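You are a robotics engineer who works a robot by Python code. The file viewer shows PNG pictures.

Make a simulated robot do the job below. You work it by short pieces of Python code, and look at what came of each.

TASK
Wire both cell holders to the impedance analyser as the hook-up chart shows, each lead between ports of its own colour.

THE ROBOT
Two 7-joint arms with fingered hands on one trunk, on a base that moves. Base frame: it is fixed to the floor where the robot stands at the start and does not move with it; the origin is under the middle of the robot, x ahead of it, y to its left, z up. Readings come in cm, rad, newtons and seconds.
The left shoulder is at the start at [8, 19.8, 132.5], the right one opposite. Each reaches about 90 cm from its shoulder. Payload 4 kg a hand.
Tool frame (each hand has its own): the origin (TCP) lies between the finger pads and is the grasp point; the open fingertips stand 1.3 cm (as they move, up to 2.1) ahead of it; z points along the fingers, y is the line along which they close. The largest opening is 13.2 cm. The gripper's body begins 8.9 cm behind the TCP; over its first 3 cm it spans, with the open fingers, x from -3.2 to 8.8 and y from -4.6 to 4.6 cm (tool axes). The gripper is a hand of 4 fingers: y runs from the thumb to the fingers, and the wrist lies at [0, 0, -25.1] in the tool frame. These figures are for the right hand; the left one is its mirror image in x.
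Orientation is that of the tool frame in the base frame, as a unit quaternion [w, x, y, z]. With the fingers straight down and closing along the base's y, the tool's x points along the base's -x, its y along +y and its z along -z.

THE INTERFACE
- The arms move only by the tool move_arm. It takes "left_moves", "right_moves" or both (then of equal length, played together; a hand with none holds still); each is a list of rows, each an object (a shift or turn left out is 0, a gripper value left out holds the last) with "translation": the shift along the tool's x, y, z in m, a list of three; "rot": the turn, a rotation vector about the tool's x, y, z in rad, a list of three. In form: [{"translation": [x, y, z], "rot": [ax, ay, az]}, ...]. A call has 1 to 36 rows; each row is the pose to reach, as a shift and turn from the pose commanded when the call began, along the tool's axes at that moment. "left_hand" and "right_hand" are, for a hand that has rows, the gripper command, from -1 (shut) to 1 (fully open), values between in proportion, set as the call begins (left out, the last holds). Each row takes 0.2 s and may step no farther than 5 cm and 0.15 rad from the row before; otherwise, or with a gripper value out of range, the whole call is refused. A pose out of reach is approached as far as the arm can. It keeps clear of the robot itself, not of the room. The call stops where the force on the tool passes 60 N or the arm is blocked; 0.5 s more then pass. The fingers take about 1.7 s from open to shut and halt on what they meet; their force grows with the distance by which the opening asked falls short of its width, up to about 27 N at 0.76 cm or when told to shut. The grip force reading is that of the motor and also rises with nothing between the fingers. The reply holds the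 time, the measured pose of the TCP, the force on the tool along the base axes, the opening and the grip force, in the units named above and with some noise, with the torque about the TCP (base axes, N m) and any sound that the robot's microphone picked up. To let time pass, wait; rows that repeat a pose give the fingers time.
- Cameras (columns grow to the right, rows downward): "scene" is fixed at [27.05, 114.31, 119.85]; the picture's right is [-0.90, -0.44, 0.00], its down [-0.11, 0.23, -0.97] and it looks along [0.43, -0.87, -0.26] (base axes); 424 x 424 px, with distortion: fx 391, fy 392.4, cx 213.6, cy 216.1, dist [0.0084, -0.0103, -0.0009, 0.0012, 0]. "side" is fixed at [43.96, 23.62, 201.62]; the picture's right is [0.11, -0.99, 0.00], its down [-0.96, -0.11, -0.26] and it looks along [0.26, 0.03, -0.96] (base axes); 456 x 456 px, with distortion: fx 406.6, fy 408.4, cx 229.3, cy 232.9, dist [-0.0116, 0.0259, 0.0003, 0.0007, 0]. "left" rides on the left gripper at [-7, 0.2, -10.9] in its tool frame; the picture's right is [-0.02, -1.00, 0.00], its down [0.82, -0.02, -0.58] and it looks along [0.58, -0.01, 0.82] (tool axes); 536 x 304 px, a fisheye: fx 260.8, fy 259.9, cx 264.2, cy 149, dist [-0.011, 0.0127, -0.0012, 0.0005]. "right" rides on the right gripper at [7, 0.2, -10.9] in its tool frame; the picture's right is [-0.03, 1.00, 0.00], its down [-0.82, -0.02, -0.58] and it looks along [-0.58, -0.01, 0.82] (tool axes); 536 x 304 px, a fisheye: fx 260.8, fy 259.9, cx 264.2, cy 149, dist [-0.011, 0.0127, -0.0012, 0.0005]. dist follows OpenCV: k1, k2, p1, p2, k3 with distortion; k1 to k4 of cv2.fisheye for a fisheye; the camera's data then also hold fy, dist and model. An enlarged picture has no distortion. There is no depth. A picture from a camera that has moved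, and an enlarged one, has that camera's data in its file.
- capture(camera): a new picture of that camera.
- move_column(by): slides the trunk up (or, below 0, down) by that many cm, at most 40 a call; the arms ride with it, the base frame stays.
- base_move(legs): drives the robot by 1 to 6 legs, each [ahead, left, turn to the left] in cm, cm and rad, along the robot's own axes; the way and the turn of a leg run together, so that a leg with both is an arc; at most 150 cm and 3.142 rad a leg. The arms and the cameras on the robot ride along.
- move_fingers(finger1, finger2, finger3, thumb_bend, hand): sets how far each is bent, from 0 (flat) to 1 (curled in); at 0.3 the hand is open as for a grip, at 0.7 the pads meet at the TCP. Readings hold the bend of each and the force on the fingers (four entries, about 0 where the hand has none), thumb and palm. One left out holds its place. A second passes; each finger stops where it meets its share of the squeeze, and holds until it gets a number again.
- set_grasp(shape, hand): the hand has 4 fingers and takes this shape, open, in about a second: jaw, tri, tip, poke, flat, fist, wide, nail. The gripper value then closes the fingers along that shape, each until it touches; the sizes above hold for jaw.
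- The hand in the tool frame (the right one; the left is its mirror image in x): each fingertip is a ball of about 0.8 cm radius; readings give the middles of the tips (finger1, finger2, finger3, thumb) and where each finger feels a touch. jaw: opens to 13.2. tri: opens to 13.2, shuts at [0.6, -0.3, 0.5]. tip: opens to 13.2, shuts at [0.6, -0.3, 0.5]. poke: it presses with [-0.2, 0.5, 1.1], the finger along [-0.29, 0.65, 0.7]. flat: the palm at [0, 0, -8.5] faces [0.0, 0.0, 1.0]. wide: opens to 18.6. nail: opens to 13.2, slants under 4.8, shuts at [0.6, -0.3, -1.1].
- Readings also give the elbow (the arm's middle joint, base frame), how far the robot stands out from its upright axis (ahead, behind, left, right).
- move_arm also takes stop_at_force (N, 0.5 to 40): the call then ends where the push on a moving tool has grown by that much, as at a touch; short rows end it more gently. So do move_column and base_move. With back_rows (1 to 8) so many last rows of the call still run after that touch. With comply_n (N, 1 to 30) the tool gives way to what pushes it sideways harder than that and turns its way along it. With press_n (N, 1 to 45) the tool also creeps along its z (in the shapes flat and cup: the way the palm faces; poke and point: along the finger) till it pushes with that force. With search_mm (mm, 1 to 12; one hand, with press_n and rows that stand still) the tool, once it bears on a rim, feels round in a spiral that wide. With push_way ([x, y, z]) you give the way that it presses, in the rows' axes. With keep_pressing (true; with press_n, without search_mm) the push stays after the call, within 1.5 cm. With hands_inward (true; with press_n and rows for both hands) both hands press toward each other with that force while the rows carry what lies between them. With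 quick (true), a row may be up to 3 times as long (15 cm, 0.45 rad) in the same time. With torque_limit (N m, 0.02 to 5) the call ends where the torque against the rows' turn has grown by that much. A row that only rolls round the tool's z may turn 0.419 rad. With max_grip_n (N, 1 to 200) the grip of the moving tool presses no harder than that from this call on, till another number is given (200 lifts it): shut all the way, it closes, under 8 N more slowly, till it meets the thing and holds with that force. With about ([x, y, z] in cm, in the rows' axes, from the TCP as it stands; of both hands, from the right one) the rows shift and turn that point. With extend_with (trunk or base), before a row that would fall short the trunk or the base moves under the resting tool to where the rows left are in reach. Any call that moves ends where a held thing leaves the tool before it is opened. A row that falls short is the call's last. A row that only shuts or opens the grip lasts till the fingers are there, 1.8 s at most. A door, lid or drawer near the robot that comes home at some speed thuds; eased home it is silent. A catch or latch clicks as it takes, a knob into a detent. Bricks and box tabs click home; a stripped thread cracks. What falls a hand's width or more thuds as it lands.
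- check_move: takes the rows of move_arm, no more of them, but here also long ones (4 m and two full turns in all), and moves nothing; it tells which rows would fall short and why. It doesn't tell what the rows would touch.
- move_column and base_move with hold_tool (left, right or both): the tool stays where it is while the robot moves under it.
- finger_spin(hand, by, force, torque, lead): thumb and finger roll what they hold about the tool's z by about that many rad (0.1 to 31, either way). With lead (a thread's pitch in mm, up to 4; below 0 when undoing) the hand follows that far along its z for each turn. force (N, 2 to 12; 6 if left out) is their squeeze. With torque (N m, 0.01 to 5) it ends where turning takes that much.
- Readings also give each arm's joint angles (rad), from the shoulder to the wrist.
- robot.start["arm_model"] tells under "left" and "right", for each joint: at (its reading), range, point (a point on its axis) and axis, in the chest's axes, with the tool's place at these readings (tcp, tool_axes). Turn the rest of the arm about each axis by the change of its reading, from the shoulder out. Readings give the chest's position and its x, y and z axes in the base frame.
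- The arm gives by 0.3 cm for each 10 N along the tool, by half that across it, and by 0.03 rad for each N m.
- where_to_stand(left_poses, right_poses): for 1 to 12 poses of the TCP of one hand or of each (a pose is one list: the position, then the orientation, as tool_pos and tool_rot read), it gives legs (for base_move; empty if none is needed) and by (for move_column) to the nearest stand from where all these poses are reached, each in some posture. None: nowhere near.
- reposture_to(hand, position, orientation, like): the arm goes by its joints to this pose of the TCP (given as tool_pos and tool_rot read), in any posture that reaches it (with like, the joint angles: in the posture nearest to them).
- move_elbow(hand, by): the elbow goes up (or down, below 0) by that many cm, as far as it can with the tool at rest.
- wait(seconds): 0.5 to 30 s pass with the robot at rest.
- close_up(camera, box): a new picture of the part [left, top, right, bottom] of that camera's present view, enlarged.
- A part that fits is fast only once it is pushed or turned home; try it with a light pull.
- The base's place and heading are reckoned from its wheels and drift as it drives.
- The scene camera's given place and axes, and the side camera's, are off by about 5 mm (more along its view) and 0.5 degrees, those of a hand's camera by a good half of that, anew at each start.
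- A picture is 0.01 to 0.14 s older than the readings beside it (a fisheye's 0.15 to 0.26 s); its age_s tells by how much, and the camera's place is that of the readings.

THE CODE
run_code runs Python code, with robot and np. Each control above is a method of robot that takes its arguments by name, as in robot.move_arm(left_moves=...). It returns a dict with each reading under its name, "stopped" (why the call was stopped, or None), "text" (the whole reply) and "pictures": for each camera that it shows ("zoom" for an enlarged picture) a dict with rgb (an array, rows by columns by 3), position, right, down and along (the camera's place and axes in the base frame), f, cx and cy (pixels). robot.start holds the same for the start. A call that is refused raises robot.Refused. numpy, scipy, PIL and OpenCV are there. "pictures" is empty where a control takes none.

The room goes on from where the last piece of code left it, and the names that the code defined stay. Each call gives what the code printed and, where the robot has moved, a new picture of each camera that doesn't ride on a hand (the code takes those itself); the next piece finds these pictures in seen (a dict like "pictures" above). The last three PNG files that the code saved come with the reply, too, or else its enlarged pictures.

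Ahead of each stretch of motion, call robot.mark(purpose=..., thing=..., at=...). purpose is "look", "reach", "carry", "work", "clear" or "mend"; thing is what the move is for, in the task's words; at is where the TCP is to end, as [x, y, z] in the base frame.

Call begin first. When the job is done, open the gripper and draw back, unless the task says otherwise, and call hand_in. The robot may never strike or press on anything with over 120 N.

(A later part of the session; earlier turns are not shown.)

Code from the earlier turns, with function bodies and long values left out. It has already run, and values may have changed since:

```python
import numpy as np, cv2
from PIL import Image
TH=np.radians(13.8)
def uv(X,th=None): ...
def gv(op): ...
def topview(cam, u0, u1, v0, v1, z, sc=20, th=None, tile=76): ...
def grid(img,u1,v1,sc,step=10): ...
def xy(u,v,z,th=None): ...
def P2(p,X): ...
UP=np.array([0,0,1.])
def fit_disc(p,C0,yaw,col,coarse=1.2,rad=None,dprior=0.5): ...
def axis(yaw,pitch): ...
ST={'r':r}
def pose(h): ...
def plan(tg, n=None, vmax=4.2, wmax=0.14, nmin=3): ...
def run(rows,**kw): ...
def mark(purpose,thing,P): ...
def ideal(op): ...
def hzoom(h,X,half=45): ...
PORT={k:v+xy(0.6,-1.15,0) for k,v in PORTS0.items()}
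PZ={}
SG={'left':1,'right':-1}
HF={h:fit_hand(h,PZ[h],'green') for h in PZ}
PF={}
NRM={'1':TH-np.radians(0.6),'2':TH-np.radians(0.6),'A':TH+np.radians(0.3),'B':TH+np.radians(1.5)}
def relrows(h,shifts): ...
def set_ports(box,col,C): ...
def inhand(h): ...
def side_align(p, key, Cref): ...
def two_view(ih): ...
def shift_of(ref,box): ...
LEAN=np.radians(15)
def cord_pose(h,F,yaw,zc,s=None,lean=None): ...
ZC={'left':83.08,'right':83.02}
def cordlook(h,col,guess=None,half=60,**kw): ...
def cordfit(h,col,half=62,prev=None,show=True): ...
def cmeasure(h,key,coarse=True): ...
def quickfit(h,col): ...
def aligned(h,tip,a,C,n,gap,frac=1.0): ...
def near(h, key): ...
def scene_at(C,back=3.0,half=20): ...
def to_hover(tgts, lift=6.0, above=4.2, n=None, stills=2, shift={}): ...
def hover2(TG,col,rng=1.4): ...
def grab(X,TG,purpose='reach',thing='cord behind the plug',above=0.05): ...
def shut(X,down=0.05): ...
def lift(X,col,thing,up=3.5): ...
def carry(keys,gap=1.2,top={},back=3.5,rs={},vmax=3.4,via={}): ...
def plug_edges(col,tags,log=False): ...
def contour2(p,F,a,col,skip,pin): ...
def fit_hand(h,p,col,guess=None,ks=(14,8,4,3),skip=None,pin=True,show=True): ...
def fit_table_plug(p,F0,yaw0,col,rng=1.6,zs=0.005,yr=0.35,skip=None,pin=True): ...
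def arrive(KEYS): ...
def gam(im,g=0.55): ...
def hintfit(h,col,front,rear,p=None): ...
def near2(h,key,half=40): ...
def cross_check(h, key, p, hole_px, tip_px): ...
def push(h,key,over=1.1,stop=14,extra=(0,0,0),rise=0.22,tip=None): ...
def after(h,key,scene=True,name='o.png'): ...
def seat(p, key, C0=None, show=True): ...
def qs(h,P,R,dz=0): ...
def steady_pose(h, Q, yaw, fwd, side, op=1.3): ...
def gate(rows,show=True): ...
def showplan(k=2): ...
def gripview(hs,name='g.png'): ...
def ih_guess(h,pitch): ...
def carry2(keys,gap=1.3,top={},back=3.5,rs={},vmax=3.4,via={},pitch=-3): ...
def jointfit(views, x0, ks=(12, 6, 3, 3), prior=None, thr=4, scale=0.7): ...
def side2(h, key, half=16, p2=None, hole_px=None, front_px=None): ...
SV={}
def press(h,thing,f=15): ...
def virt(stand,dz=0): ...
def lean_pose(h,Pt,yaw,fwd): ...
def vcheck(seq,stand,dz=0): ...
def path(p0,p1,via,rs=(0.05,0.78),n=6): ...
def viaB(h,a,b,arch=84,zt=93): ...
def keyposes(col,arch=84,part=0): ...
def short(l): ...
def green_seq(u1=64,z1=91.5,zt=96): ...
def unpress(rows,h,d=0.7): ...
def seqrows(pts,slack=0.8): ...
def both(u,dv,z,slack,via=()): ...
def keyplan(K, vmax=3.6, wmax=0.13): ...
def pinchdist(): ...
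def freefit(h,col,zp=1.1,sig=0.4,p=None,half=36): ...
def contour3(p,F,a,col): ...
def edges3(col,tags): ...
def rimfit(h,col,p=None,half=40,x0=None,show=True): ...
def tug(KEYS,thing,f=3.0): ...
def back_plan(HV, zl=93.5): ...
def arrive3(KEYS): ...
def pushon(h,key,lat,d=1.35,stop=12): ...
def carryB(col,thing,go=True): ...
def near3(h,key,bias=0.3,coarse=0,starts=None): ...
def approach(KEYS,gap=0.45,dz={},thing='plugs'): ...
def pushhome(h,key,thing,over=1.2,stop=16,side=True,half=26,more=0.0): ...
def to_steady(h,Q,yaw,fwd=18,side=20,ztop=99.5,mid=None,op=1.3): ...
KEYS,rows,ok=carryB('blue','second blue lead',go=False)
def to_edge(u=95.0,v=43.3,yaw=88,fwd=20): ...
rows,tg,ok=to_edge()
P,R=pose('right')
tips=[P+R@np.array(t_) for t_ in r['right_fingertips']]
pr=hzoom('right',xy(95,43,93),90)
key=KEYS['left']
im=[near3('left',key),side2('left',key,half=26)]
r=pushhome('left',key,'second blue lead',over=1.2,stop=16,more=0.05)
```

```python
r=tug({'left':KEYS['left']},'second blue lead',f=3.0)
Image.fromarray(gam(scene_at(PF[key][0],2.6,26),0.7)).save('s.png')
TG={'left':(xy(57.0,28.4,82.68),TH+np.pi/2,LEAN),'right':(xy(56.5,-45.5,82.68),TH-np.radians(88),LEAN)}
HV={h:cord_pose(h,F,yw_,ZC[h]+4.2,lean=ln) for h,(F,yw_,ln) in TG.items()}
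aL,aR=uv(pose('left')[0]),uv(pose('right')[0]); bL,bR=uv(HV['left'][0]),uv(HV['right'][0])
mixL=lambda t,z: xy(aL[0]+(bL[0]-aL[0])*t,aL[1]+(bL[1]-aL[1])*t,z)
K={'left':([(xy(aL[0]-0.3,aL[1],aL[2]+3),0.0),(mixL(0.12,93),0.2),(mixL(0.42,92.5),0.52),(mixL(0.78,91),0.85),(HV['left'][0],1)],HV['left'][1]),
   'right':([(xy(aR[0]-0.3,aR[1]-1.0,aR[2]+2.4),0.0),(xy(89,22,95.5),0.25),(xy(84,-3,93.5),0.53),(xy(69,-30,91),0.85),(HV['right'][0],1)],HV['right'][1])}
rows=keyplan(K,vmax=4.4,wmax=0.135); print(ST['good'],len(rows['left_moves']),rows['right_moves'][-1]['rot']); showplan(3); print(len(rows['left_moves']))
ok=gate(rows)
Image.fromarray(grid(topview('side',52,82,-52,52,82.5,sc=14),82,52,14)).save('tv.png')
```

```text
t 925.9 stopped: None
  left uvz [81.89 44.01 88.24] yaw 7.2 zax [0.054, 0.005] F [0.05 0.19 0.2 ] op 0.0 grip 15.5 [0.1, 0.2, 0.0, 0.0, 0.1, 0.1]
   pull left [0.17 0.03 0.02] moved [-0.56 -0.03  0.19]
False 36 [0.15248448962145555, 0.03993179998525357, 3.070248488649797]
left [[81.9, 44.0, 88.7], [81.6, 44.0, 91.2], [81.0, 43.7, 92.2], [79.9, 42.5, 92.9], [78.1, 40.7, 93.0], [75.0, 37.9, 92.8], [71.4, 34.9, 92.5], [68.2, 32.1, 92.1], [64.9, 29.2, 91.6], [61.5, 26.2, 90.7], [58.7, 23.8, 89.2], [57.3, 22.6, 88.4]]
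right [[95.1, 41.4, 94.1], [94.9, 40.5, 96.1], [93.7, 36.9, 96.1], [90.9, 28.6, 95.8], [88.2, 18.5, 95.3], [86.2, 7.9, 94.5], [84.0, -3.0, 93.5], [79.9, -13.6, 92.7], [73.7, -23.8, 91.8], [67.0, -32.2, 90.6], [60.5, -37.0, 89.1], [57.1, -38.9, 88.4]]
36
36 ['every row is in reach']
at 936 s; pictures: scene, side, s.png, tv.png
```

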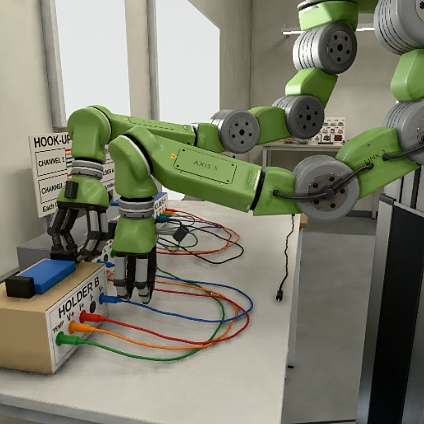

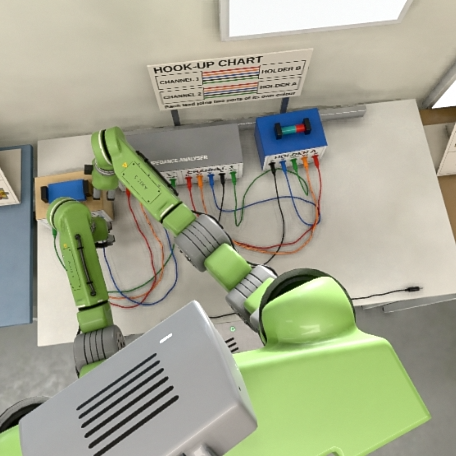

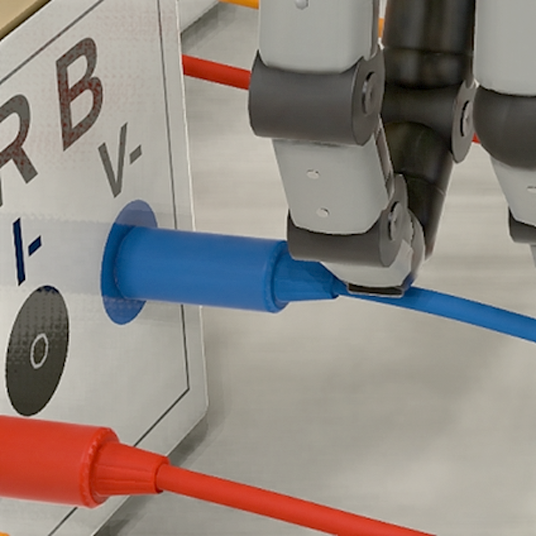

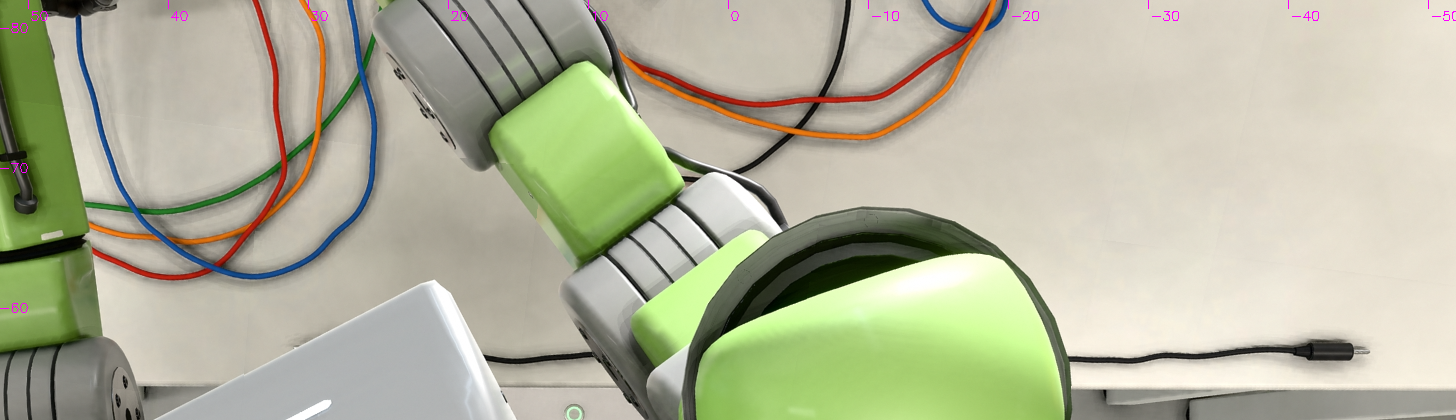

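```python
rows={**relrows('left',[UP*0,UP*0,xy(-0.1,0,1.0),xy(-0.3,0,2.6),xy(-0.6,-0.2,3.8)]),**relrows('right',[UP*0.3,UP*0.8,xy(0,-0.3,1.8),xy(-0.3,-1.2,2.7),xy(-0.8,-2.8,3.0)])}
assert gate(rows); mark('clear','second blue lead',pose('left')[0]+UP*3.8); r=run(rows,left_hand=gv(1.3))
aL,aR=uv(pose('left')[0]),uv(pose('right')[0])
K={'left':([(mixL(0.15,93),0.22),(mixL(0.45,92.5),0.52),(mixL(0.8,91),0.83),(HV['left'][0],1)],HV['left'][1]),
   'right':([(xy(89,20,95.5),0.24),(xy(84,-3,93.5),0.52),(xy(69,-30,91),0.83),(HV['right'][0],1)],HV['right'][1])}
rows=keyplan(K,vmax=4.4,wmax=0.135); print(ST['good'],len(rows['left_moves']),rows['right_moves'][-1]['rot'])
assert gate(rows) and ST['good'] and rows['right_moves'][-1]['rot'][2]>0
mark('reach','second black lead',HV['left'][0]); r=run(rows)
X=hover2(TG,'black')
```

```text
5 ['every row is in reach']
t 940.5 stopped: None
  left uvz [81.23 43.91 92.08] yaw 7.2 zax [0.058, 0.007] F [-0.17  0.14 -0.1 ] op 1.33 grip 0.1 [0.1, 0.0, 0.0, 0.0, 0.1, 0.0]
  right uvz [94.04 38.61 95.69] yaw 87.9 zax [0.014, 0.339] F [ 0.49 -0.12  0.6 ] op 1.27 grip 0.2 [0.0, 0.1, 0.0, 0.1, 0.1, 0.1]
True 30 [0.12868517121973408, 0.03460343714913954, 3.0705565285313634]
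30 ['every row is in reach']
t 947.6 stopped: None
  left uvz [57.22 22.02 88.27] yaw 90.0 zax [-0.001, -0.265] F [-0.27  0.17  0.2 ] op 1.33 grip 0.0 [0.0, 0.1, 0.0, 0.0, 0.1, 0.1]
  right uvz [ 56.41 -39.63  88.27] yaw -87.9 zax [-0.005, 0.261] F [-0.03  0.32  1.1 ] op 1.27 grip 0.0 [0.0, 0.0, 0.0, 0.1, 0.1, 0.0]
left plug front [57.2  28.44 82.64] yaw 89.4 inl 0.56
right plug front [ 56.58 -45.67  82.62] yaw -89.9 inl 0.79
at 948 s; pictures: scene, side, o.png
```

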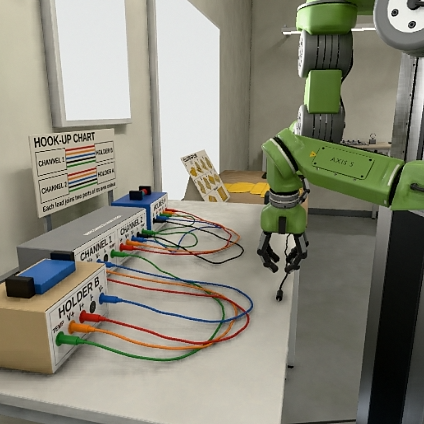

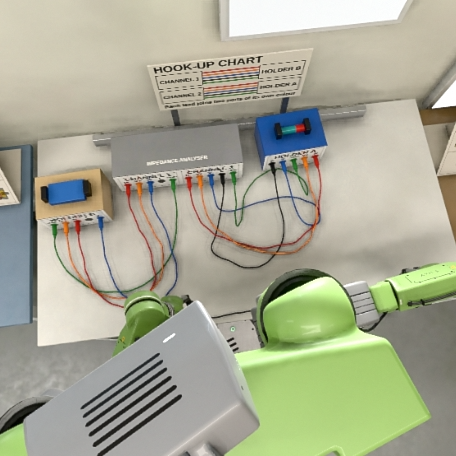

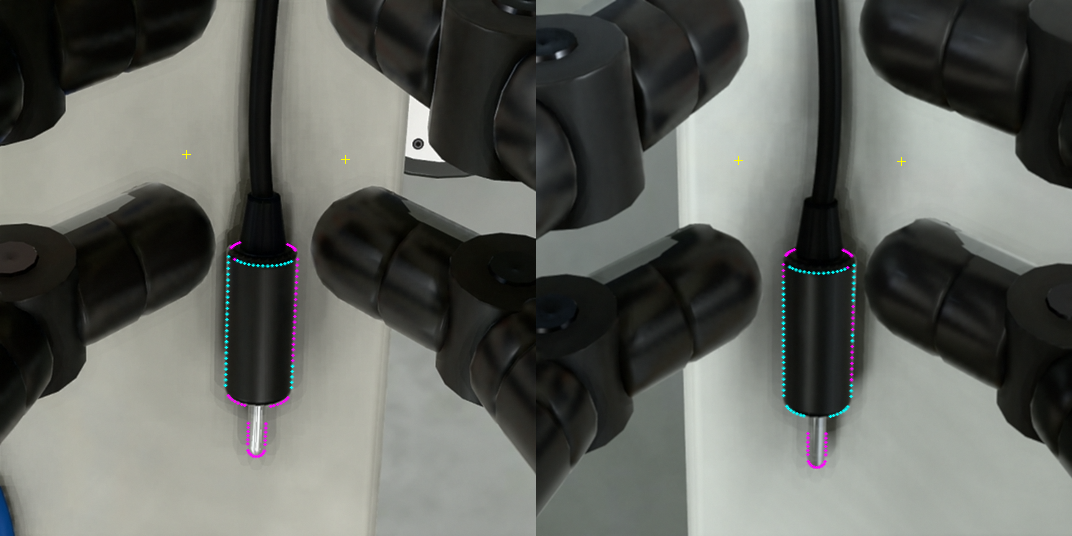

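```python
for h in X: X[h][2]=82.68
tg={h:dict(zip(('P','R'),cord_pose(h,x[:3],x[3],ZC[h]))) for h,x in X.items()}; assert gate(plan(tg,n=7))
r=grab(X,TG,thing='second black lead'); r=shut(X); gripview(X)
assert all(r[h+'_opening']<0.15 for h in X)
tg={h:dict(P=pose(h)[0]+UP*3.5-axis(X[h][3],0)*0.5+axis(TH,0)*0.8) for h in X}; rows=plan(tg,n=4); assert gate(rows)
mark('carry','second black lead',tg['left']['P']); r=run(rows)
def blackview(hs,half=34):
    ims=[]
    for h in hs:
        P,R=pose(h); PZ[h]=hzoom(h,P+R@np.array([5.6*SG[h],0,1.2]),half); ims.append(gam(PZ[h]['rgb'],0.5))
    Image.fromarray(np.hstack(ims)).save('o.png')
blackview(X)
```

```text
7 ['every row is in reach']
t 950.0 stopped: None
  left uvz [56.99 22.41 83.94] yaw 89.6 zax [-0.004, -0.257] F [0.63 0.88 0.2 ] op 1.33 grip 0.0 [0.0, 0.0, 0.0, 0.0, 0.0, 0.0]
  right uvz [ 56.51 -39.45  83.94] yaw -89.9 zax [-0.006, 0.255] F [-0.14 -0.58  1.7 ] op 1.25 grip 0.1 [0.0, 2.1, 0.1, 0.0, 0.1, 0.1]
t 950.8 stopped: None
  left uvz [57.07 22.43 83.87] yaw 89.6 zax [-0.003, -0.258] F [-0.24 -0.15  2.4 ] op 1.34 grip 0.1 [0.1, 0.7, 1.4, 0.0, 0.0, 0.1]
  right uvz [ 56.52 -39.46  83.95] yaw -89.9 zax [-0.005, 0.256] F [1.07 0.15 5.  ] op 1.22 grip 0.2 [0.0, 5.2, 0.0, 0.1, 0.0, 0.0]
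   tip centre z 82.92 [None, [2.31, 1.3, 1.43], [2.33, -1.32, 1.38], None]
   tip centre z 83.01 [None, [-2.23, 1.19, 1.34], None, None]
t 952.3 stopped: None
  left uvz [57.03 22.4  84.  ] yaw 89.4 zax [-0.001, -0.254] F [-1.    0.55  4.1 ] op 0.0 grip 16.0 [0.0, 4.9, 7.2, 0.0, 0.0, 0.1]
  right uvz [ 56.77 -39.49  84.18] yaw -89.8 zax [-0.005, 0.251] F [ 1.75 -0.02  5.2 ] op 0.0 grip 15.7 [0.0, 5.7, 1.1, 0.1, 0.0, 0.1]
   [[-1.73, 0.65, 0.67], [1.84, 0.53, 0.44], [1.86, -0.55, 0.52], [-1.8, -0.42, 0.58]] [None, [2.29, 0.2, 0.63], [2.3, -0.25, 0.87], None]
   [[1.78, 0.62, 0.7], [-1.78, 0.52, 0.63], [-1.79, -0.62, 0.6], [1.76, -0.36, 0.7]] [None, [-2.31, 0.34, 1.26], [-2.48, -0.5, 0.82], None]
4 ['every row is in reach']
t 955.6 stopped: None
  left uvz [57.86 21.98 87.28] yaw 89.6 zax [-0.001, -0.257] F [ 0.22 -0.36  0.  ] op 0.0 grip 9.1 [0.0, 0.0, 0.0, 0.1, 0.0, 0.0]
  right uvz [ 57.39 -38.83  87.31] yaw -89.9 zax [-0.007, 0.257] F [0.8  0.32 0.6 ] op 0.0 grip 15.8 [0.0, 0.1, 0.0, 0.0, 0.0, 0.1]
at 957 s; pictures: scene, side, g.png, o.png
```

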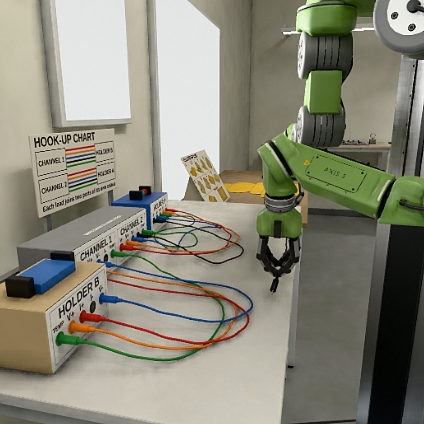

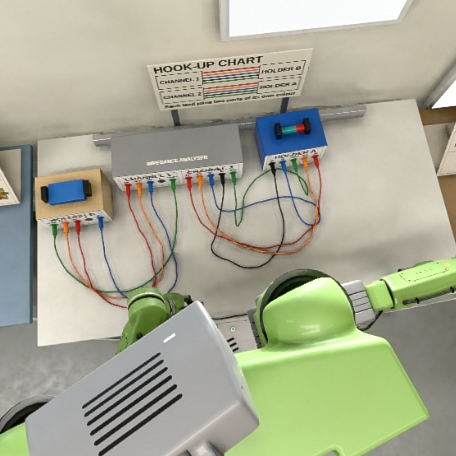

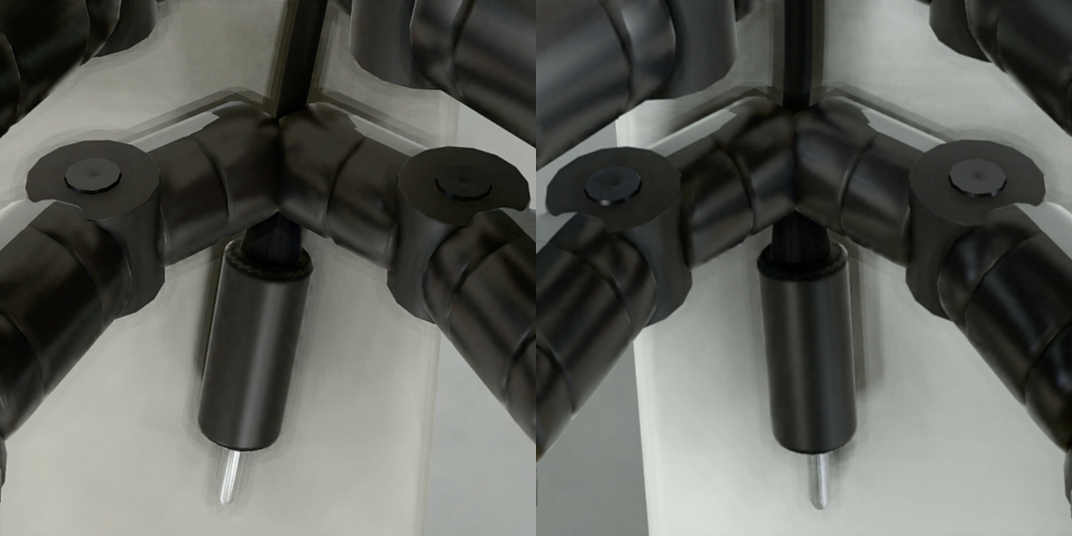

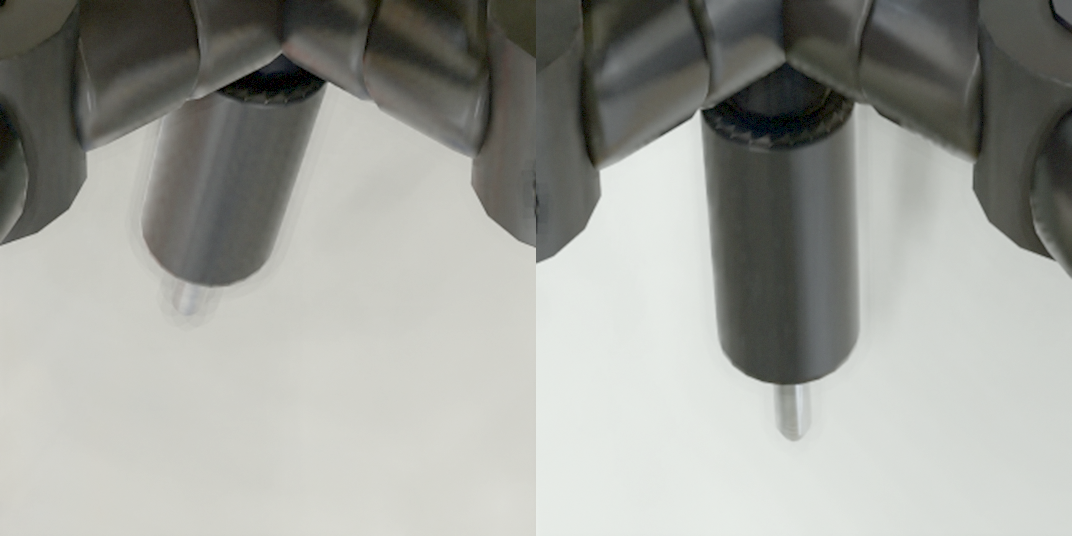

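```python
ims=[hintfit('left','black',(198,285),(247,103)),hintfit('right','black',(790-536,383),(780-536,150))]
Image.fromarray(np.hstack(ims)).save('o.png')
set_ports('B','blue',xy(88.82,44.42,86.78)); set_ports('1','blue',xy(97.92,28.85,86.88))
KEYS,rows,ok=carryB('black','second black lead',go=False)
for h in KEYS: P,R=ST['plan'][h][-1]; print(h,uv(P),np.round(uv(R[:,2]),2),np.degrees(np.arctan2(*(R[:,0]*SG[h])[[1,0]])-TH))
```

```text
left in hand: front [6.08, 0.61, 2.07] yaw 9.4 pitch -12.5 z at pinch 1.12 inl 0.73 tip [58.74 28.55 83.07]
   world yaw 79.3 pitch -27.2
right in hand: front [6.39, -0.17, 1.11] yaw 0.4 pitch -0.7 z at pinch 1.06 inl 0.94 tip [ 57.24 -46.08  84.22]
   world yaw -89.5 pitch -15.6
35 ['every row is in reach']
left [[58.0, 22.1, 87.4], [60.1, 23.0, 88.8], [65.2, 26.2, 92.0], [69.6, 31.7, 94.3], [73.0, 38.8, 95.7], [75.2, 43.9, 95.9], [76.5, 46.8, 95.0], [78.1, 47.2, 92.4], [79.2, 47.3, 88.3]]
right [[57.7, -38.8, 87.4], [61.6, -37.8, 89.0], [71.1, -33.8, 92.7], [77.7, -24.9, 94.4], [82.7, -12.1, 94.9], [85.8, 1.1, 95.0], [86.5, 14.3, 94.5], [87.2, 24.4, 92.6], [88.3, 25.7, 88.7]]
True [63.8 63.8 63.7 62.7 60.1 56.2 51.  44.  35.5 26.5 23.8 23.6]
left [79.45 47.26 87.38] [ 0.2   0.02 -0.98] 8.079081539415778
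right [88.52 25.76 87.73] [ 0.07 -0.   -1.  ] -0.8948261171869701
at 959 s; pictures: scene, side, o.png
```

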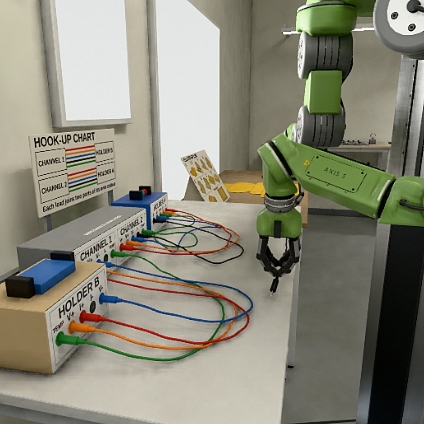

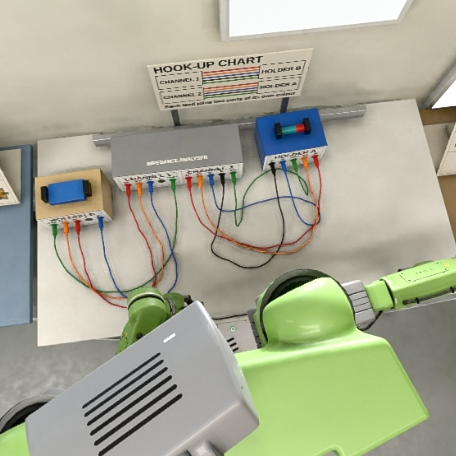

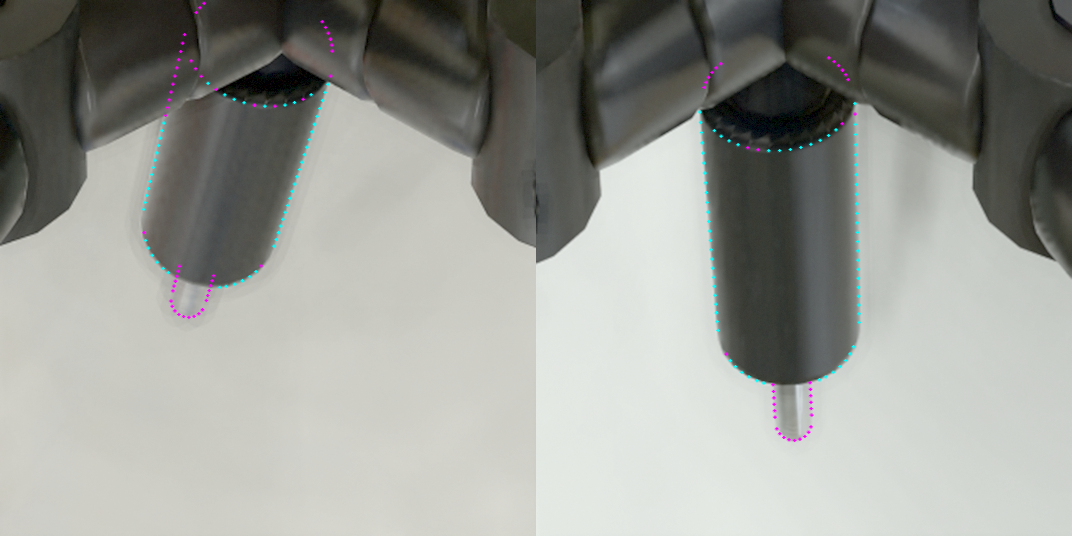

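```python
assert ok
mark('carry','second black lead',ST['plan']['left'][-1][0]); r=run(rows)
for h,key in KEYS.items():
    p2=hzoom(h,PORT[key],50); PF[key]=fit_disc(p2,PORT[key],NRM[key[0]],key[1],coarse=0.8,dprior=0.2); print(h,uv(PF[key][0]),PF[key][1]['inl'])
blackview(KEYS,36)
Image.fromarray(np.hstack([gam(scene_at(PF[KEYS['left']][0],2.6,26),0.6),gam(scene_at(PF[KEYS['right']][0],2.6,20),0.6)])).save('s.png')
```

```text
t 968.0 stopped: None
  left uvz [79.51 47.14 87.24] yaw 7.9 zax [0.196, 0.016] F [ 0.44  0.1  -0.8 ] op 0.0 grip 7.1 [0.1, 0.0, 0.0, 0.0, 0.0, 0.0]
  right uvz [88.4  25.78 87.91] yaw -0.8 zax [0.076, -0.002] F [-0.03  0.32  0.2 ] op 0.0 grip 16.4 [0.0, 0.0, 0.0, 0.0, 0.0, 0.1]
left [88.76 47.8  86.64] 0.99
right [98.  25.5 86.9] 0.94
at 972 s; pictures: scene, side, o.png, s.png
```

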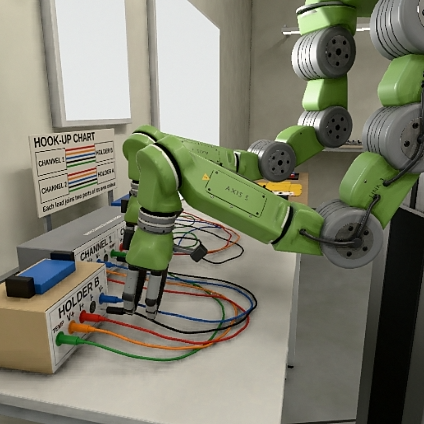

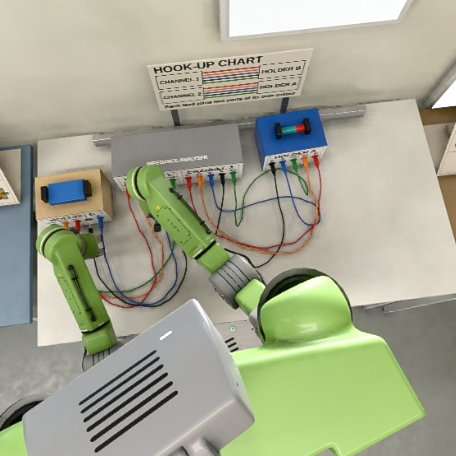

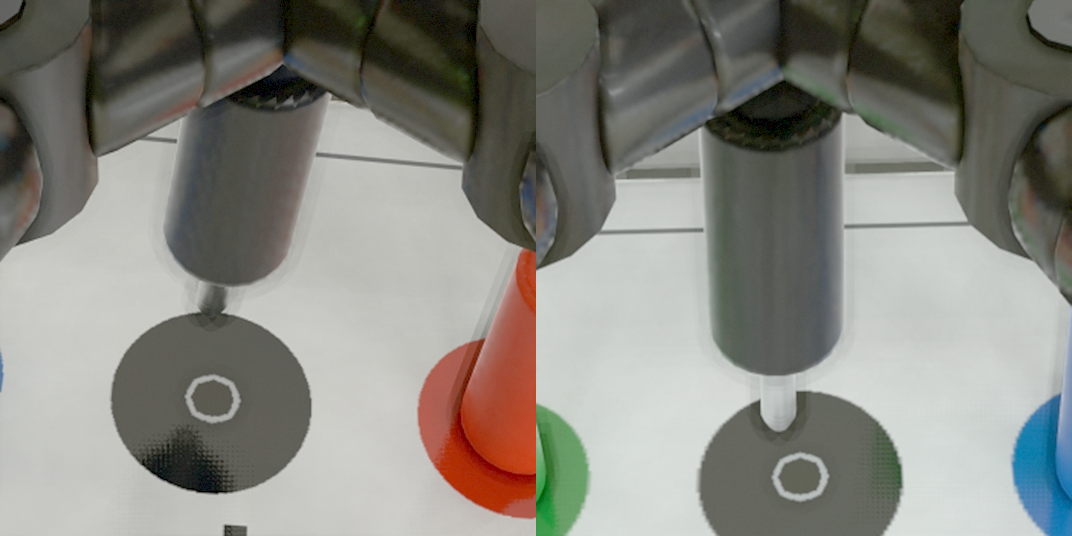

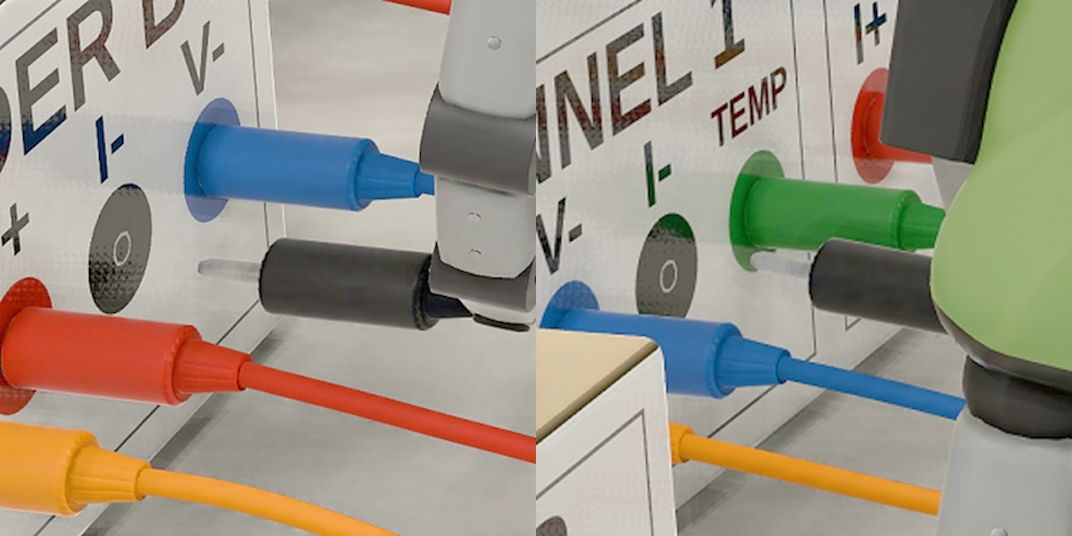

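```python
hintfit('left','black',(221,285),(262,110)); hintfit('right','black',(777-536,374),(773-536,150))
im=[near3(h,k) for h,k in KEYS.items()]; Image.fromarray(np.hstack(im)).save('o.png')
Image.fromarray(np.hstack([side2('left',KEYS['left'],half=26),side2('right',KEYS['right'],half=20)])).save('s.png')
```

```text
left in hand: front [6.16, 0.45, 2.12] yaw 7.3 pitch -11.8 z at pinch 1.21 inl 0.74 tip [87.38 47.58 86.37]
   world yaw 0.6 pitch -0.5
right in hand: front [6.55, -0.3, 1.26] yaw -0.8 pitch 0.6 z at pinch 1.31 inl 0.84 tip [96.43 25.35 87.28]
   world yaw -1.6 pitch 4.9
left front [6.22, 0.46, 2.21] zp 1.27 inl 0.76 0.99 | yaw -0.9 pitch -0.6 port [88.75 47.79 86.64] hole-tip [1.05 0.18 0.52]
right front [6.62, -0.28, 1.32] zp 1.39 inl 0.89 0.94 | yaw -0.9 pitch 5.2 port [97.98 25.5  86.92] hole-tip [ 1.23  0.15 -0.12]
left side view: inl 1.0 1.0 | pitch -0.2 hole-tip [1.39 0.18 0.3 ] anchor [-0.23 -0.08 -0.1 ]
right side view: inl 0.7 0.75 | pitch 2.6 hole-tip [ 1.5   0.15 -0.07] anchor [-0.05 -0.08  0.12]
at 979 s; pictures: o.png, s.png
```

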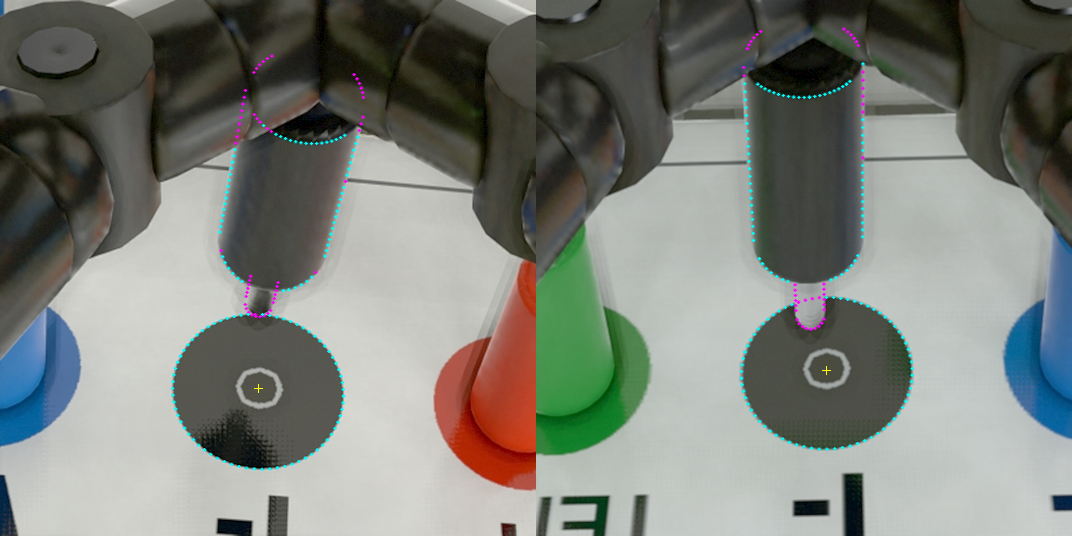

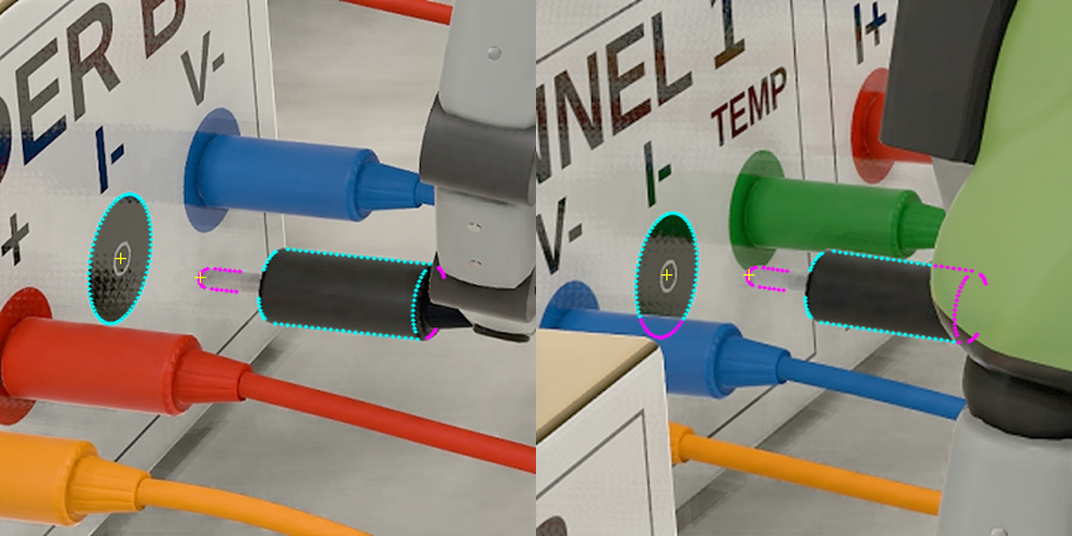

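```python
for h in KEYS: HF[h]=dict(HF[h],tip=SV[h]['tip'],a=SV[h]['a'])
r=approach(KEYS,0.5,thing='second black lead')
im=[near3(h,k,bias=0.0) for h,k in KEYS.items()]; Image.fromarray(np.hstack(im)).save('o.png')
Image.fromarray(np.hstack([side2('left',KEYS['left'],half=26),side2('right',KEYS['right'],half=20)])).save('s.png')
```

```text
t 982.6 stopped: None
  left uvz [80.55 47.21 87.71] yaw 9.0 zax [0.204, 0.019] F [-0.17  0.56  0.  ] op 0.0 grip 7.4 [0.0, 0.0, 0.0, 0.0, 0.2, 0.0]
  right uvz [89.56 25.71 88.08] yaw -0.0 zax [0.028, -0.003] F [ 0.   -0.82 -0.1 ] op 0.0 grip 16.0 [0.0, 0.0, 0.0, 0.0, 0.1, 0.1]
left front [6.13, 0.48, 2.15] zp 1.18 inl 0.76 0.81 | yaw -0.0 pitch -0.7 port [88.89 47.8  86.84] hole-tip [ 0.5   0.04 -0.01]
right front [4.87, -0.04, 0.76] zp -0.37 inl 0.41 1.0 | yaw 3.2 pitch -18.6 port [98.03 25.39 86.9 ] hole-tip [ 2.25 -0.34 -0.11]
left side view: inl 1.0 1.0 | pitch 0.4 hole-tip [ 0.48  0.04 -0.07] anchor [-0.07 -0.1   0.09]
right side view: inl 0.17 0.75 | pitch 33.4 hole-tip [ 2.73 -0.34 -1.78] anchor [-0.06 -0.09  0.13]
at 983 s; pictures: scene, side, o.png, s.png
```

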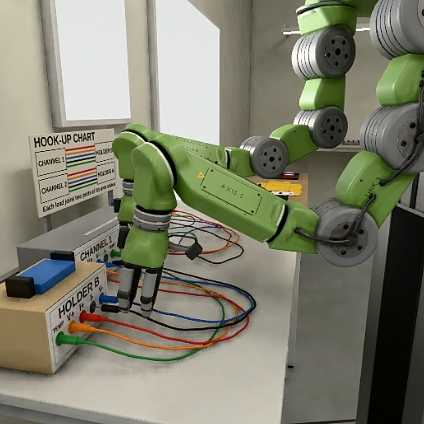

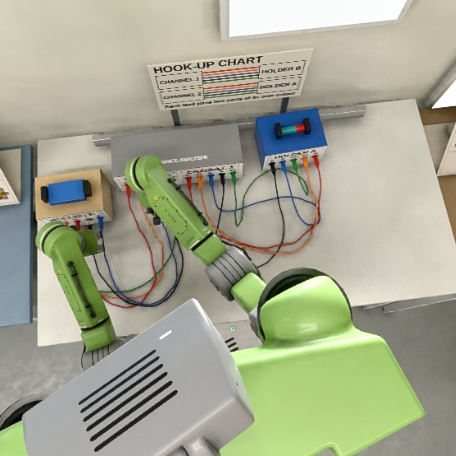

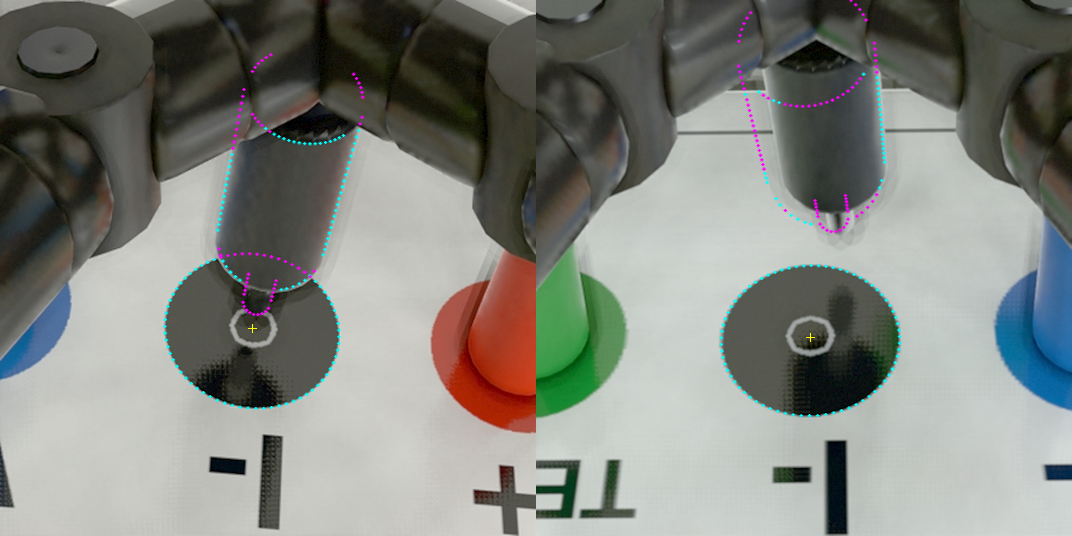

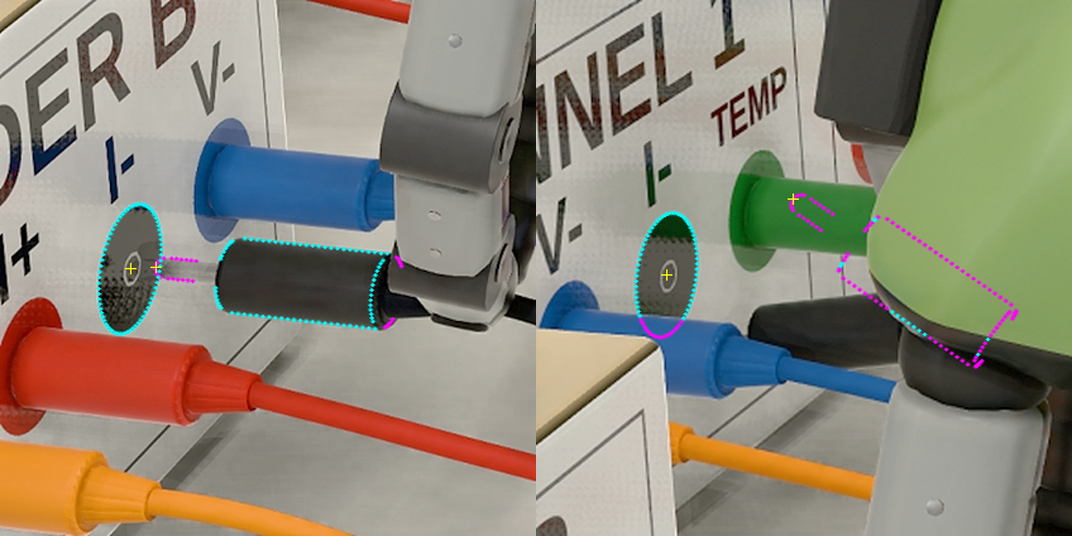

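```python
key=KEYS['right']; im0=hintfit('right','black',(302,212),(281,72))
im1=near3('right',key,bias=0.0); im2=side2('right',key,half=20)
Image.fromarray(np.hstack([im0,im1,im2])).save('o.png')
```

```text
right in hand: front [6.72, 0.02, 2.56] yaw 2.8 pitch -11.2 z at pinch 1.59 inl 0.79 tip [97.73 25.78 85.47]
   world yaw 2.7 pitch -9.6
right front [6.78, 0.02, 2.61] zp 1.66 inl 0.82 1.0 | yaw 3.4 pitch -9.3 port [98.04 25.39 86.89] hole-tip [ 0.24 -0.4   1.46]
right side view: inl 0.51 0.75 | pitch -9.9 hole-tip [ 0.58 -0.4   1.19] anchor [-0.05 -0.08  0.12]
at 983 s; pictures: o.png
```

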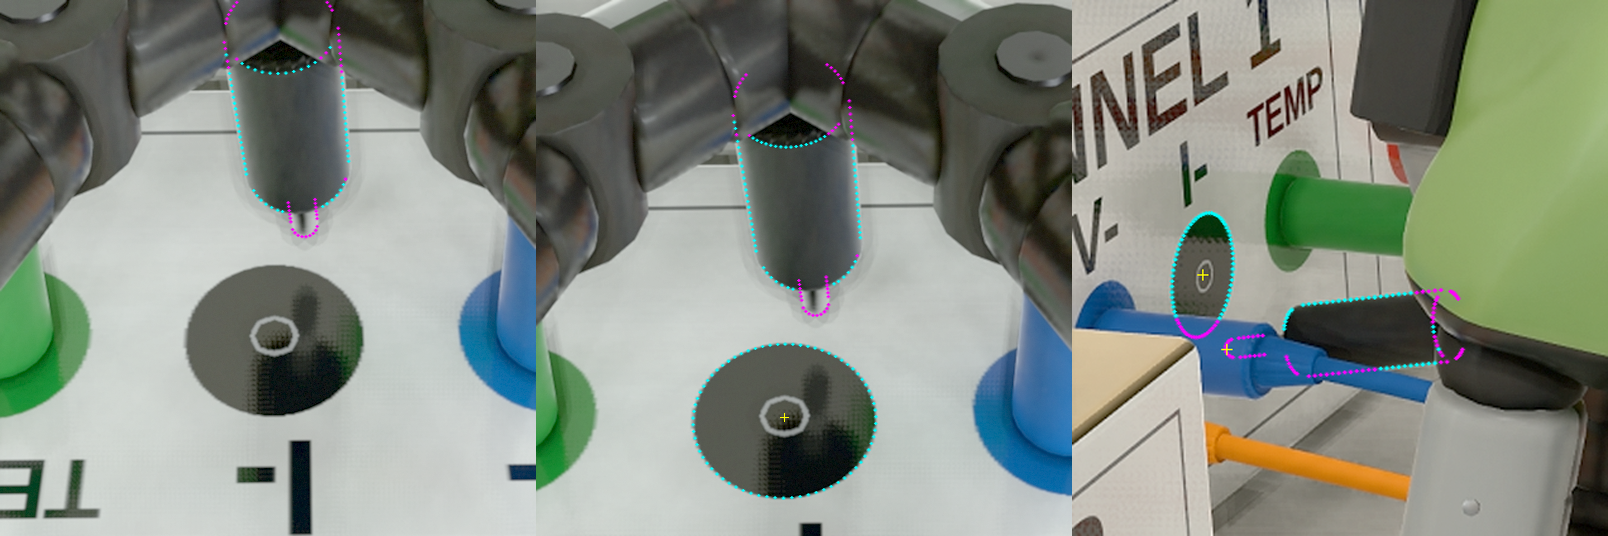

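```python
HF['right']=dict(HF['right'],tip=SV['right']['tip'],a=SV['right']['a'])
r=approach({'right':key},0.5,thing='second black lead')
im1=near3('right',key,bias=-0.3); im2=side2('right',key,half=20)
Image.fromarray(np.hstack([im1,im2])).save('o.png')
```

```text
t 983.8 stopped: None
  right uvz [89.29 25.9  88.05] yaw -3.2 zax [0.198, -0.007] F [-1.19 -0.64 -1.1 ] op 0.0 grip 15.9 [0.1, 0.0, 0.0, 0.1, 0.0, 0.1]
right front [6.49, 0.04, 2.32] zp 1.38 inl 0.77 0.79 | yaw 0.4 pitch 0.1 port [98.09 25.57 86.92] hole-tip [ 0.83 -0.01 -0.3 ]
right side view: inl 0.69 0.74 | pitch 0.2 hole-tip [ 0.53 -0.01 -0.14] anchor [ 0.06 -0.02  0.11]
at 984 s; pictures: scene, side, o.png
```

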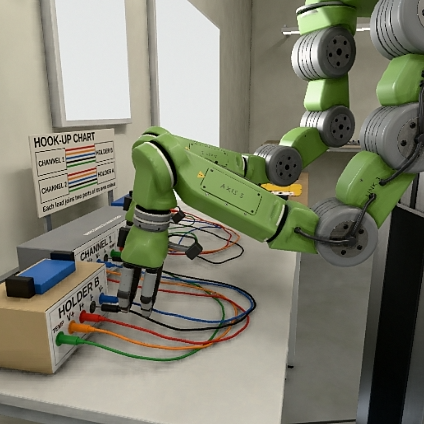

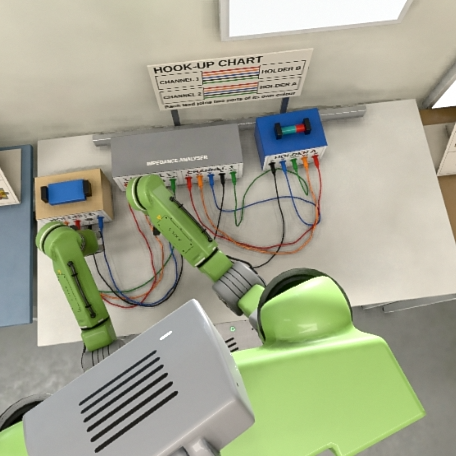

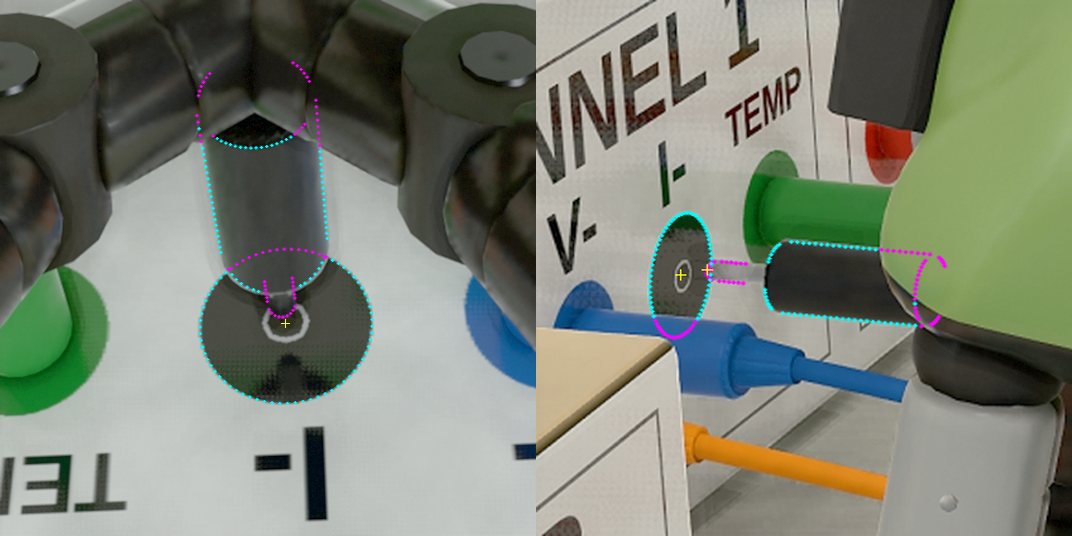

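```python
HF['right']=dict(HF['right'],tip=SV['right']['tip'])
C0=PF[key][0].copy(); r=pushhome('right',key,'second black lead',over=1.3,stop=17,half=20)
```

```text
rise 0.25
t 988.3 stopped: stopped in row 20 (right hand): the force on the tool changed by as much as was asked; the commanded pose now lies on the row's line, as far along as the tool got
  right uvz [91.37 25.82 87.9 ] yaw -3.3 zax [0.188, -0.008] F [-4.65 -0.5   1.1 ] op 0.0 grip 10.1 [0.0, 0.1, 0.1, 0.0, 0.0, 0.1]
  >> heard: snap
  >> stopped in row 20 (right hand): the force on the tool changed by as much as was asked; the commanded pose now lies on the row's line, as far along as the tool got
   moved [ 2.08 -0.08 -0.15] of 3.24 rows 22
at 989 s; pictures: scene, side, o.png
```

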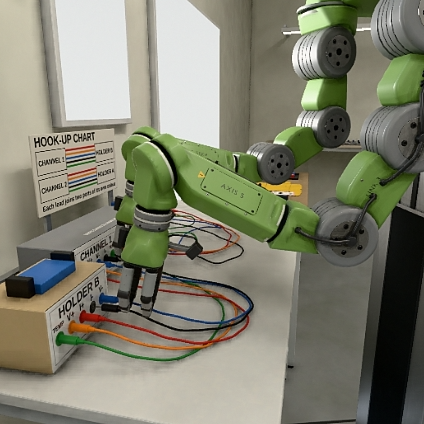

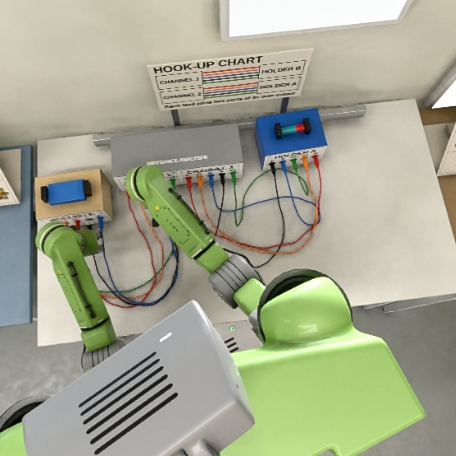

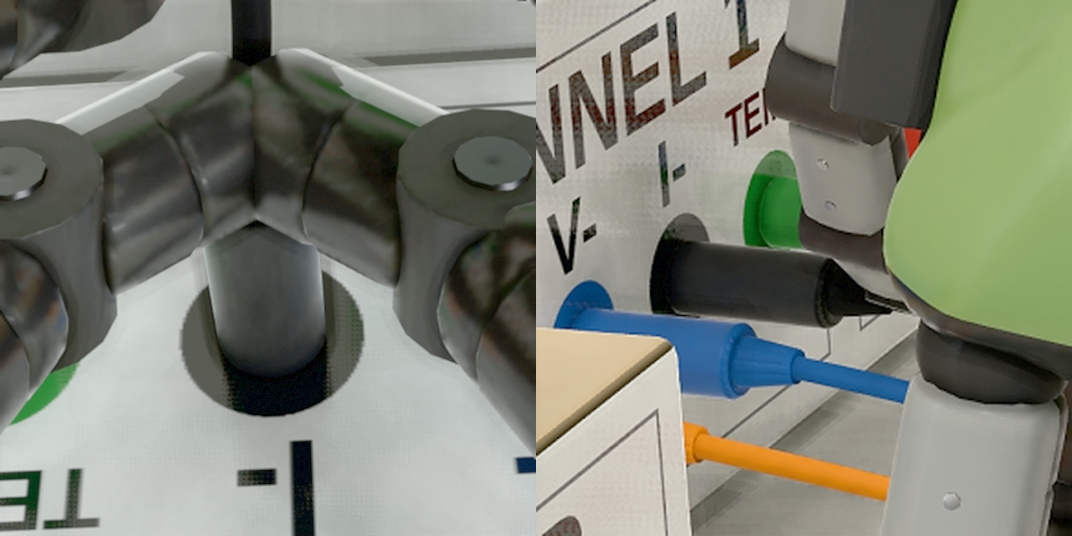

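```python
r=tug({'right':KEYS['right']},'second black lead',f=3.0)
Image.fromarray(gam(scene_at(C0,2.6,20),0.6)).save('g.png')
rows,tg,ok=to_edge(); assert ok
mark('reach','Holder B',tg['right']['P']); r=run(rows,right_hand=gv(1.3))
P,R=pose('right'); tips=[uv(P+R@np.array(t_)) for t_ in r['right_fingertips']]; print(tips); assert all(abs(t_[1]-43.3)<0.45 for t_ in tips[1:3])
r=press('right','Holder B',15); key=KEYS['left']
im=[near3('left',key,bias=0.0),side2('left',key,half=26)]; Image.fromarray(np.hstack(im)).save('o.png')
```

```text
t 989.8 stopped: None
  right uvz [90.95 25.85 87.92] yaw -3.3 zax [0.196, -0.007] F [-0.48 -0.29  0.3 ] op 0.0 grip 15.8 [0.0, 0.1, 0.0, 0.0, 0.1, 0.1]
   pull right [ 0.13 -0.02 -0.11] moved [-0.41  0.03  0.02]
25 ['every row is in reach']
[94.94 41.44 93.7 ] [ 0.01  0.34 -0.94]
27 ['every row is in reach']
t 997.4 stopped: None
  right uvz [94.91 41.45 94.64] yaw 87.8 zax [0.01, 0.343] F [-0.12 -0.49  0.5 ] op 1.28 grip 0.1 [0.0, 0.0, 0.1, 0.1, 0.1, 0.1]
[array([93.42, 40.01, 93.57]), array([93.48, 43.39, 94.74]), array([96.38, 43.21, 94.76]), array([96.19, 39.95, 93.56])]
t 998.7 stopped: None
  right uvz [95.05 41.58 93.73] yaw 88.0 zax [0.016, 0.36] F [-2.49 -1.34 17.7 ] op 1.27 grip 0.1 [0.0, 12.1, 5.2, 0.0, 0.0, 0.0]
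[None, [-1.34, 1.35, 1.44], [-1.39, -1.17, 1.41], None]
left front [6.14, 0.49, 2.13] zp 1.19 inl 0.77 0.82 | yaw -0.3 pitch -0.3 port [88.75 47.83 86.83] hole-tip [ 0.59  0.12 -0.15]
left side view: inl 1.0 0.99 | pitch 0.7 hole-tip [ 0.57  0.12 -0.19] anchor [-0.18 -0.13  0.04]
at 999 s; pictures: scene, side, g.png, o.png
```

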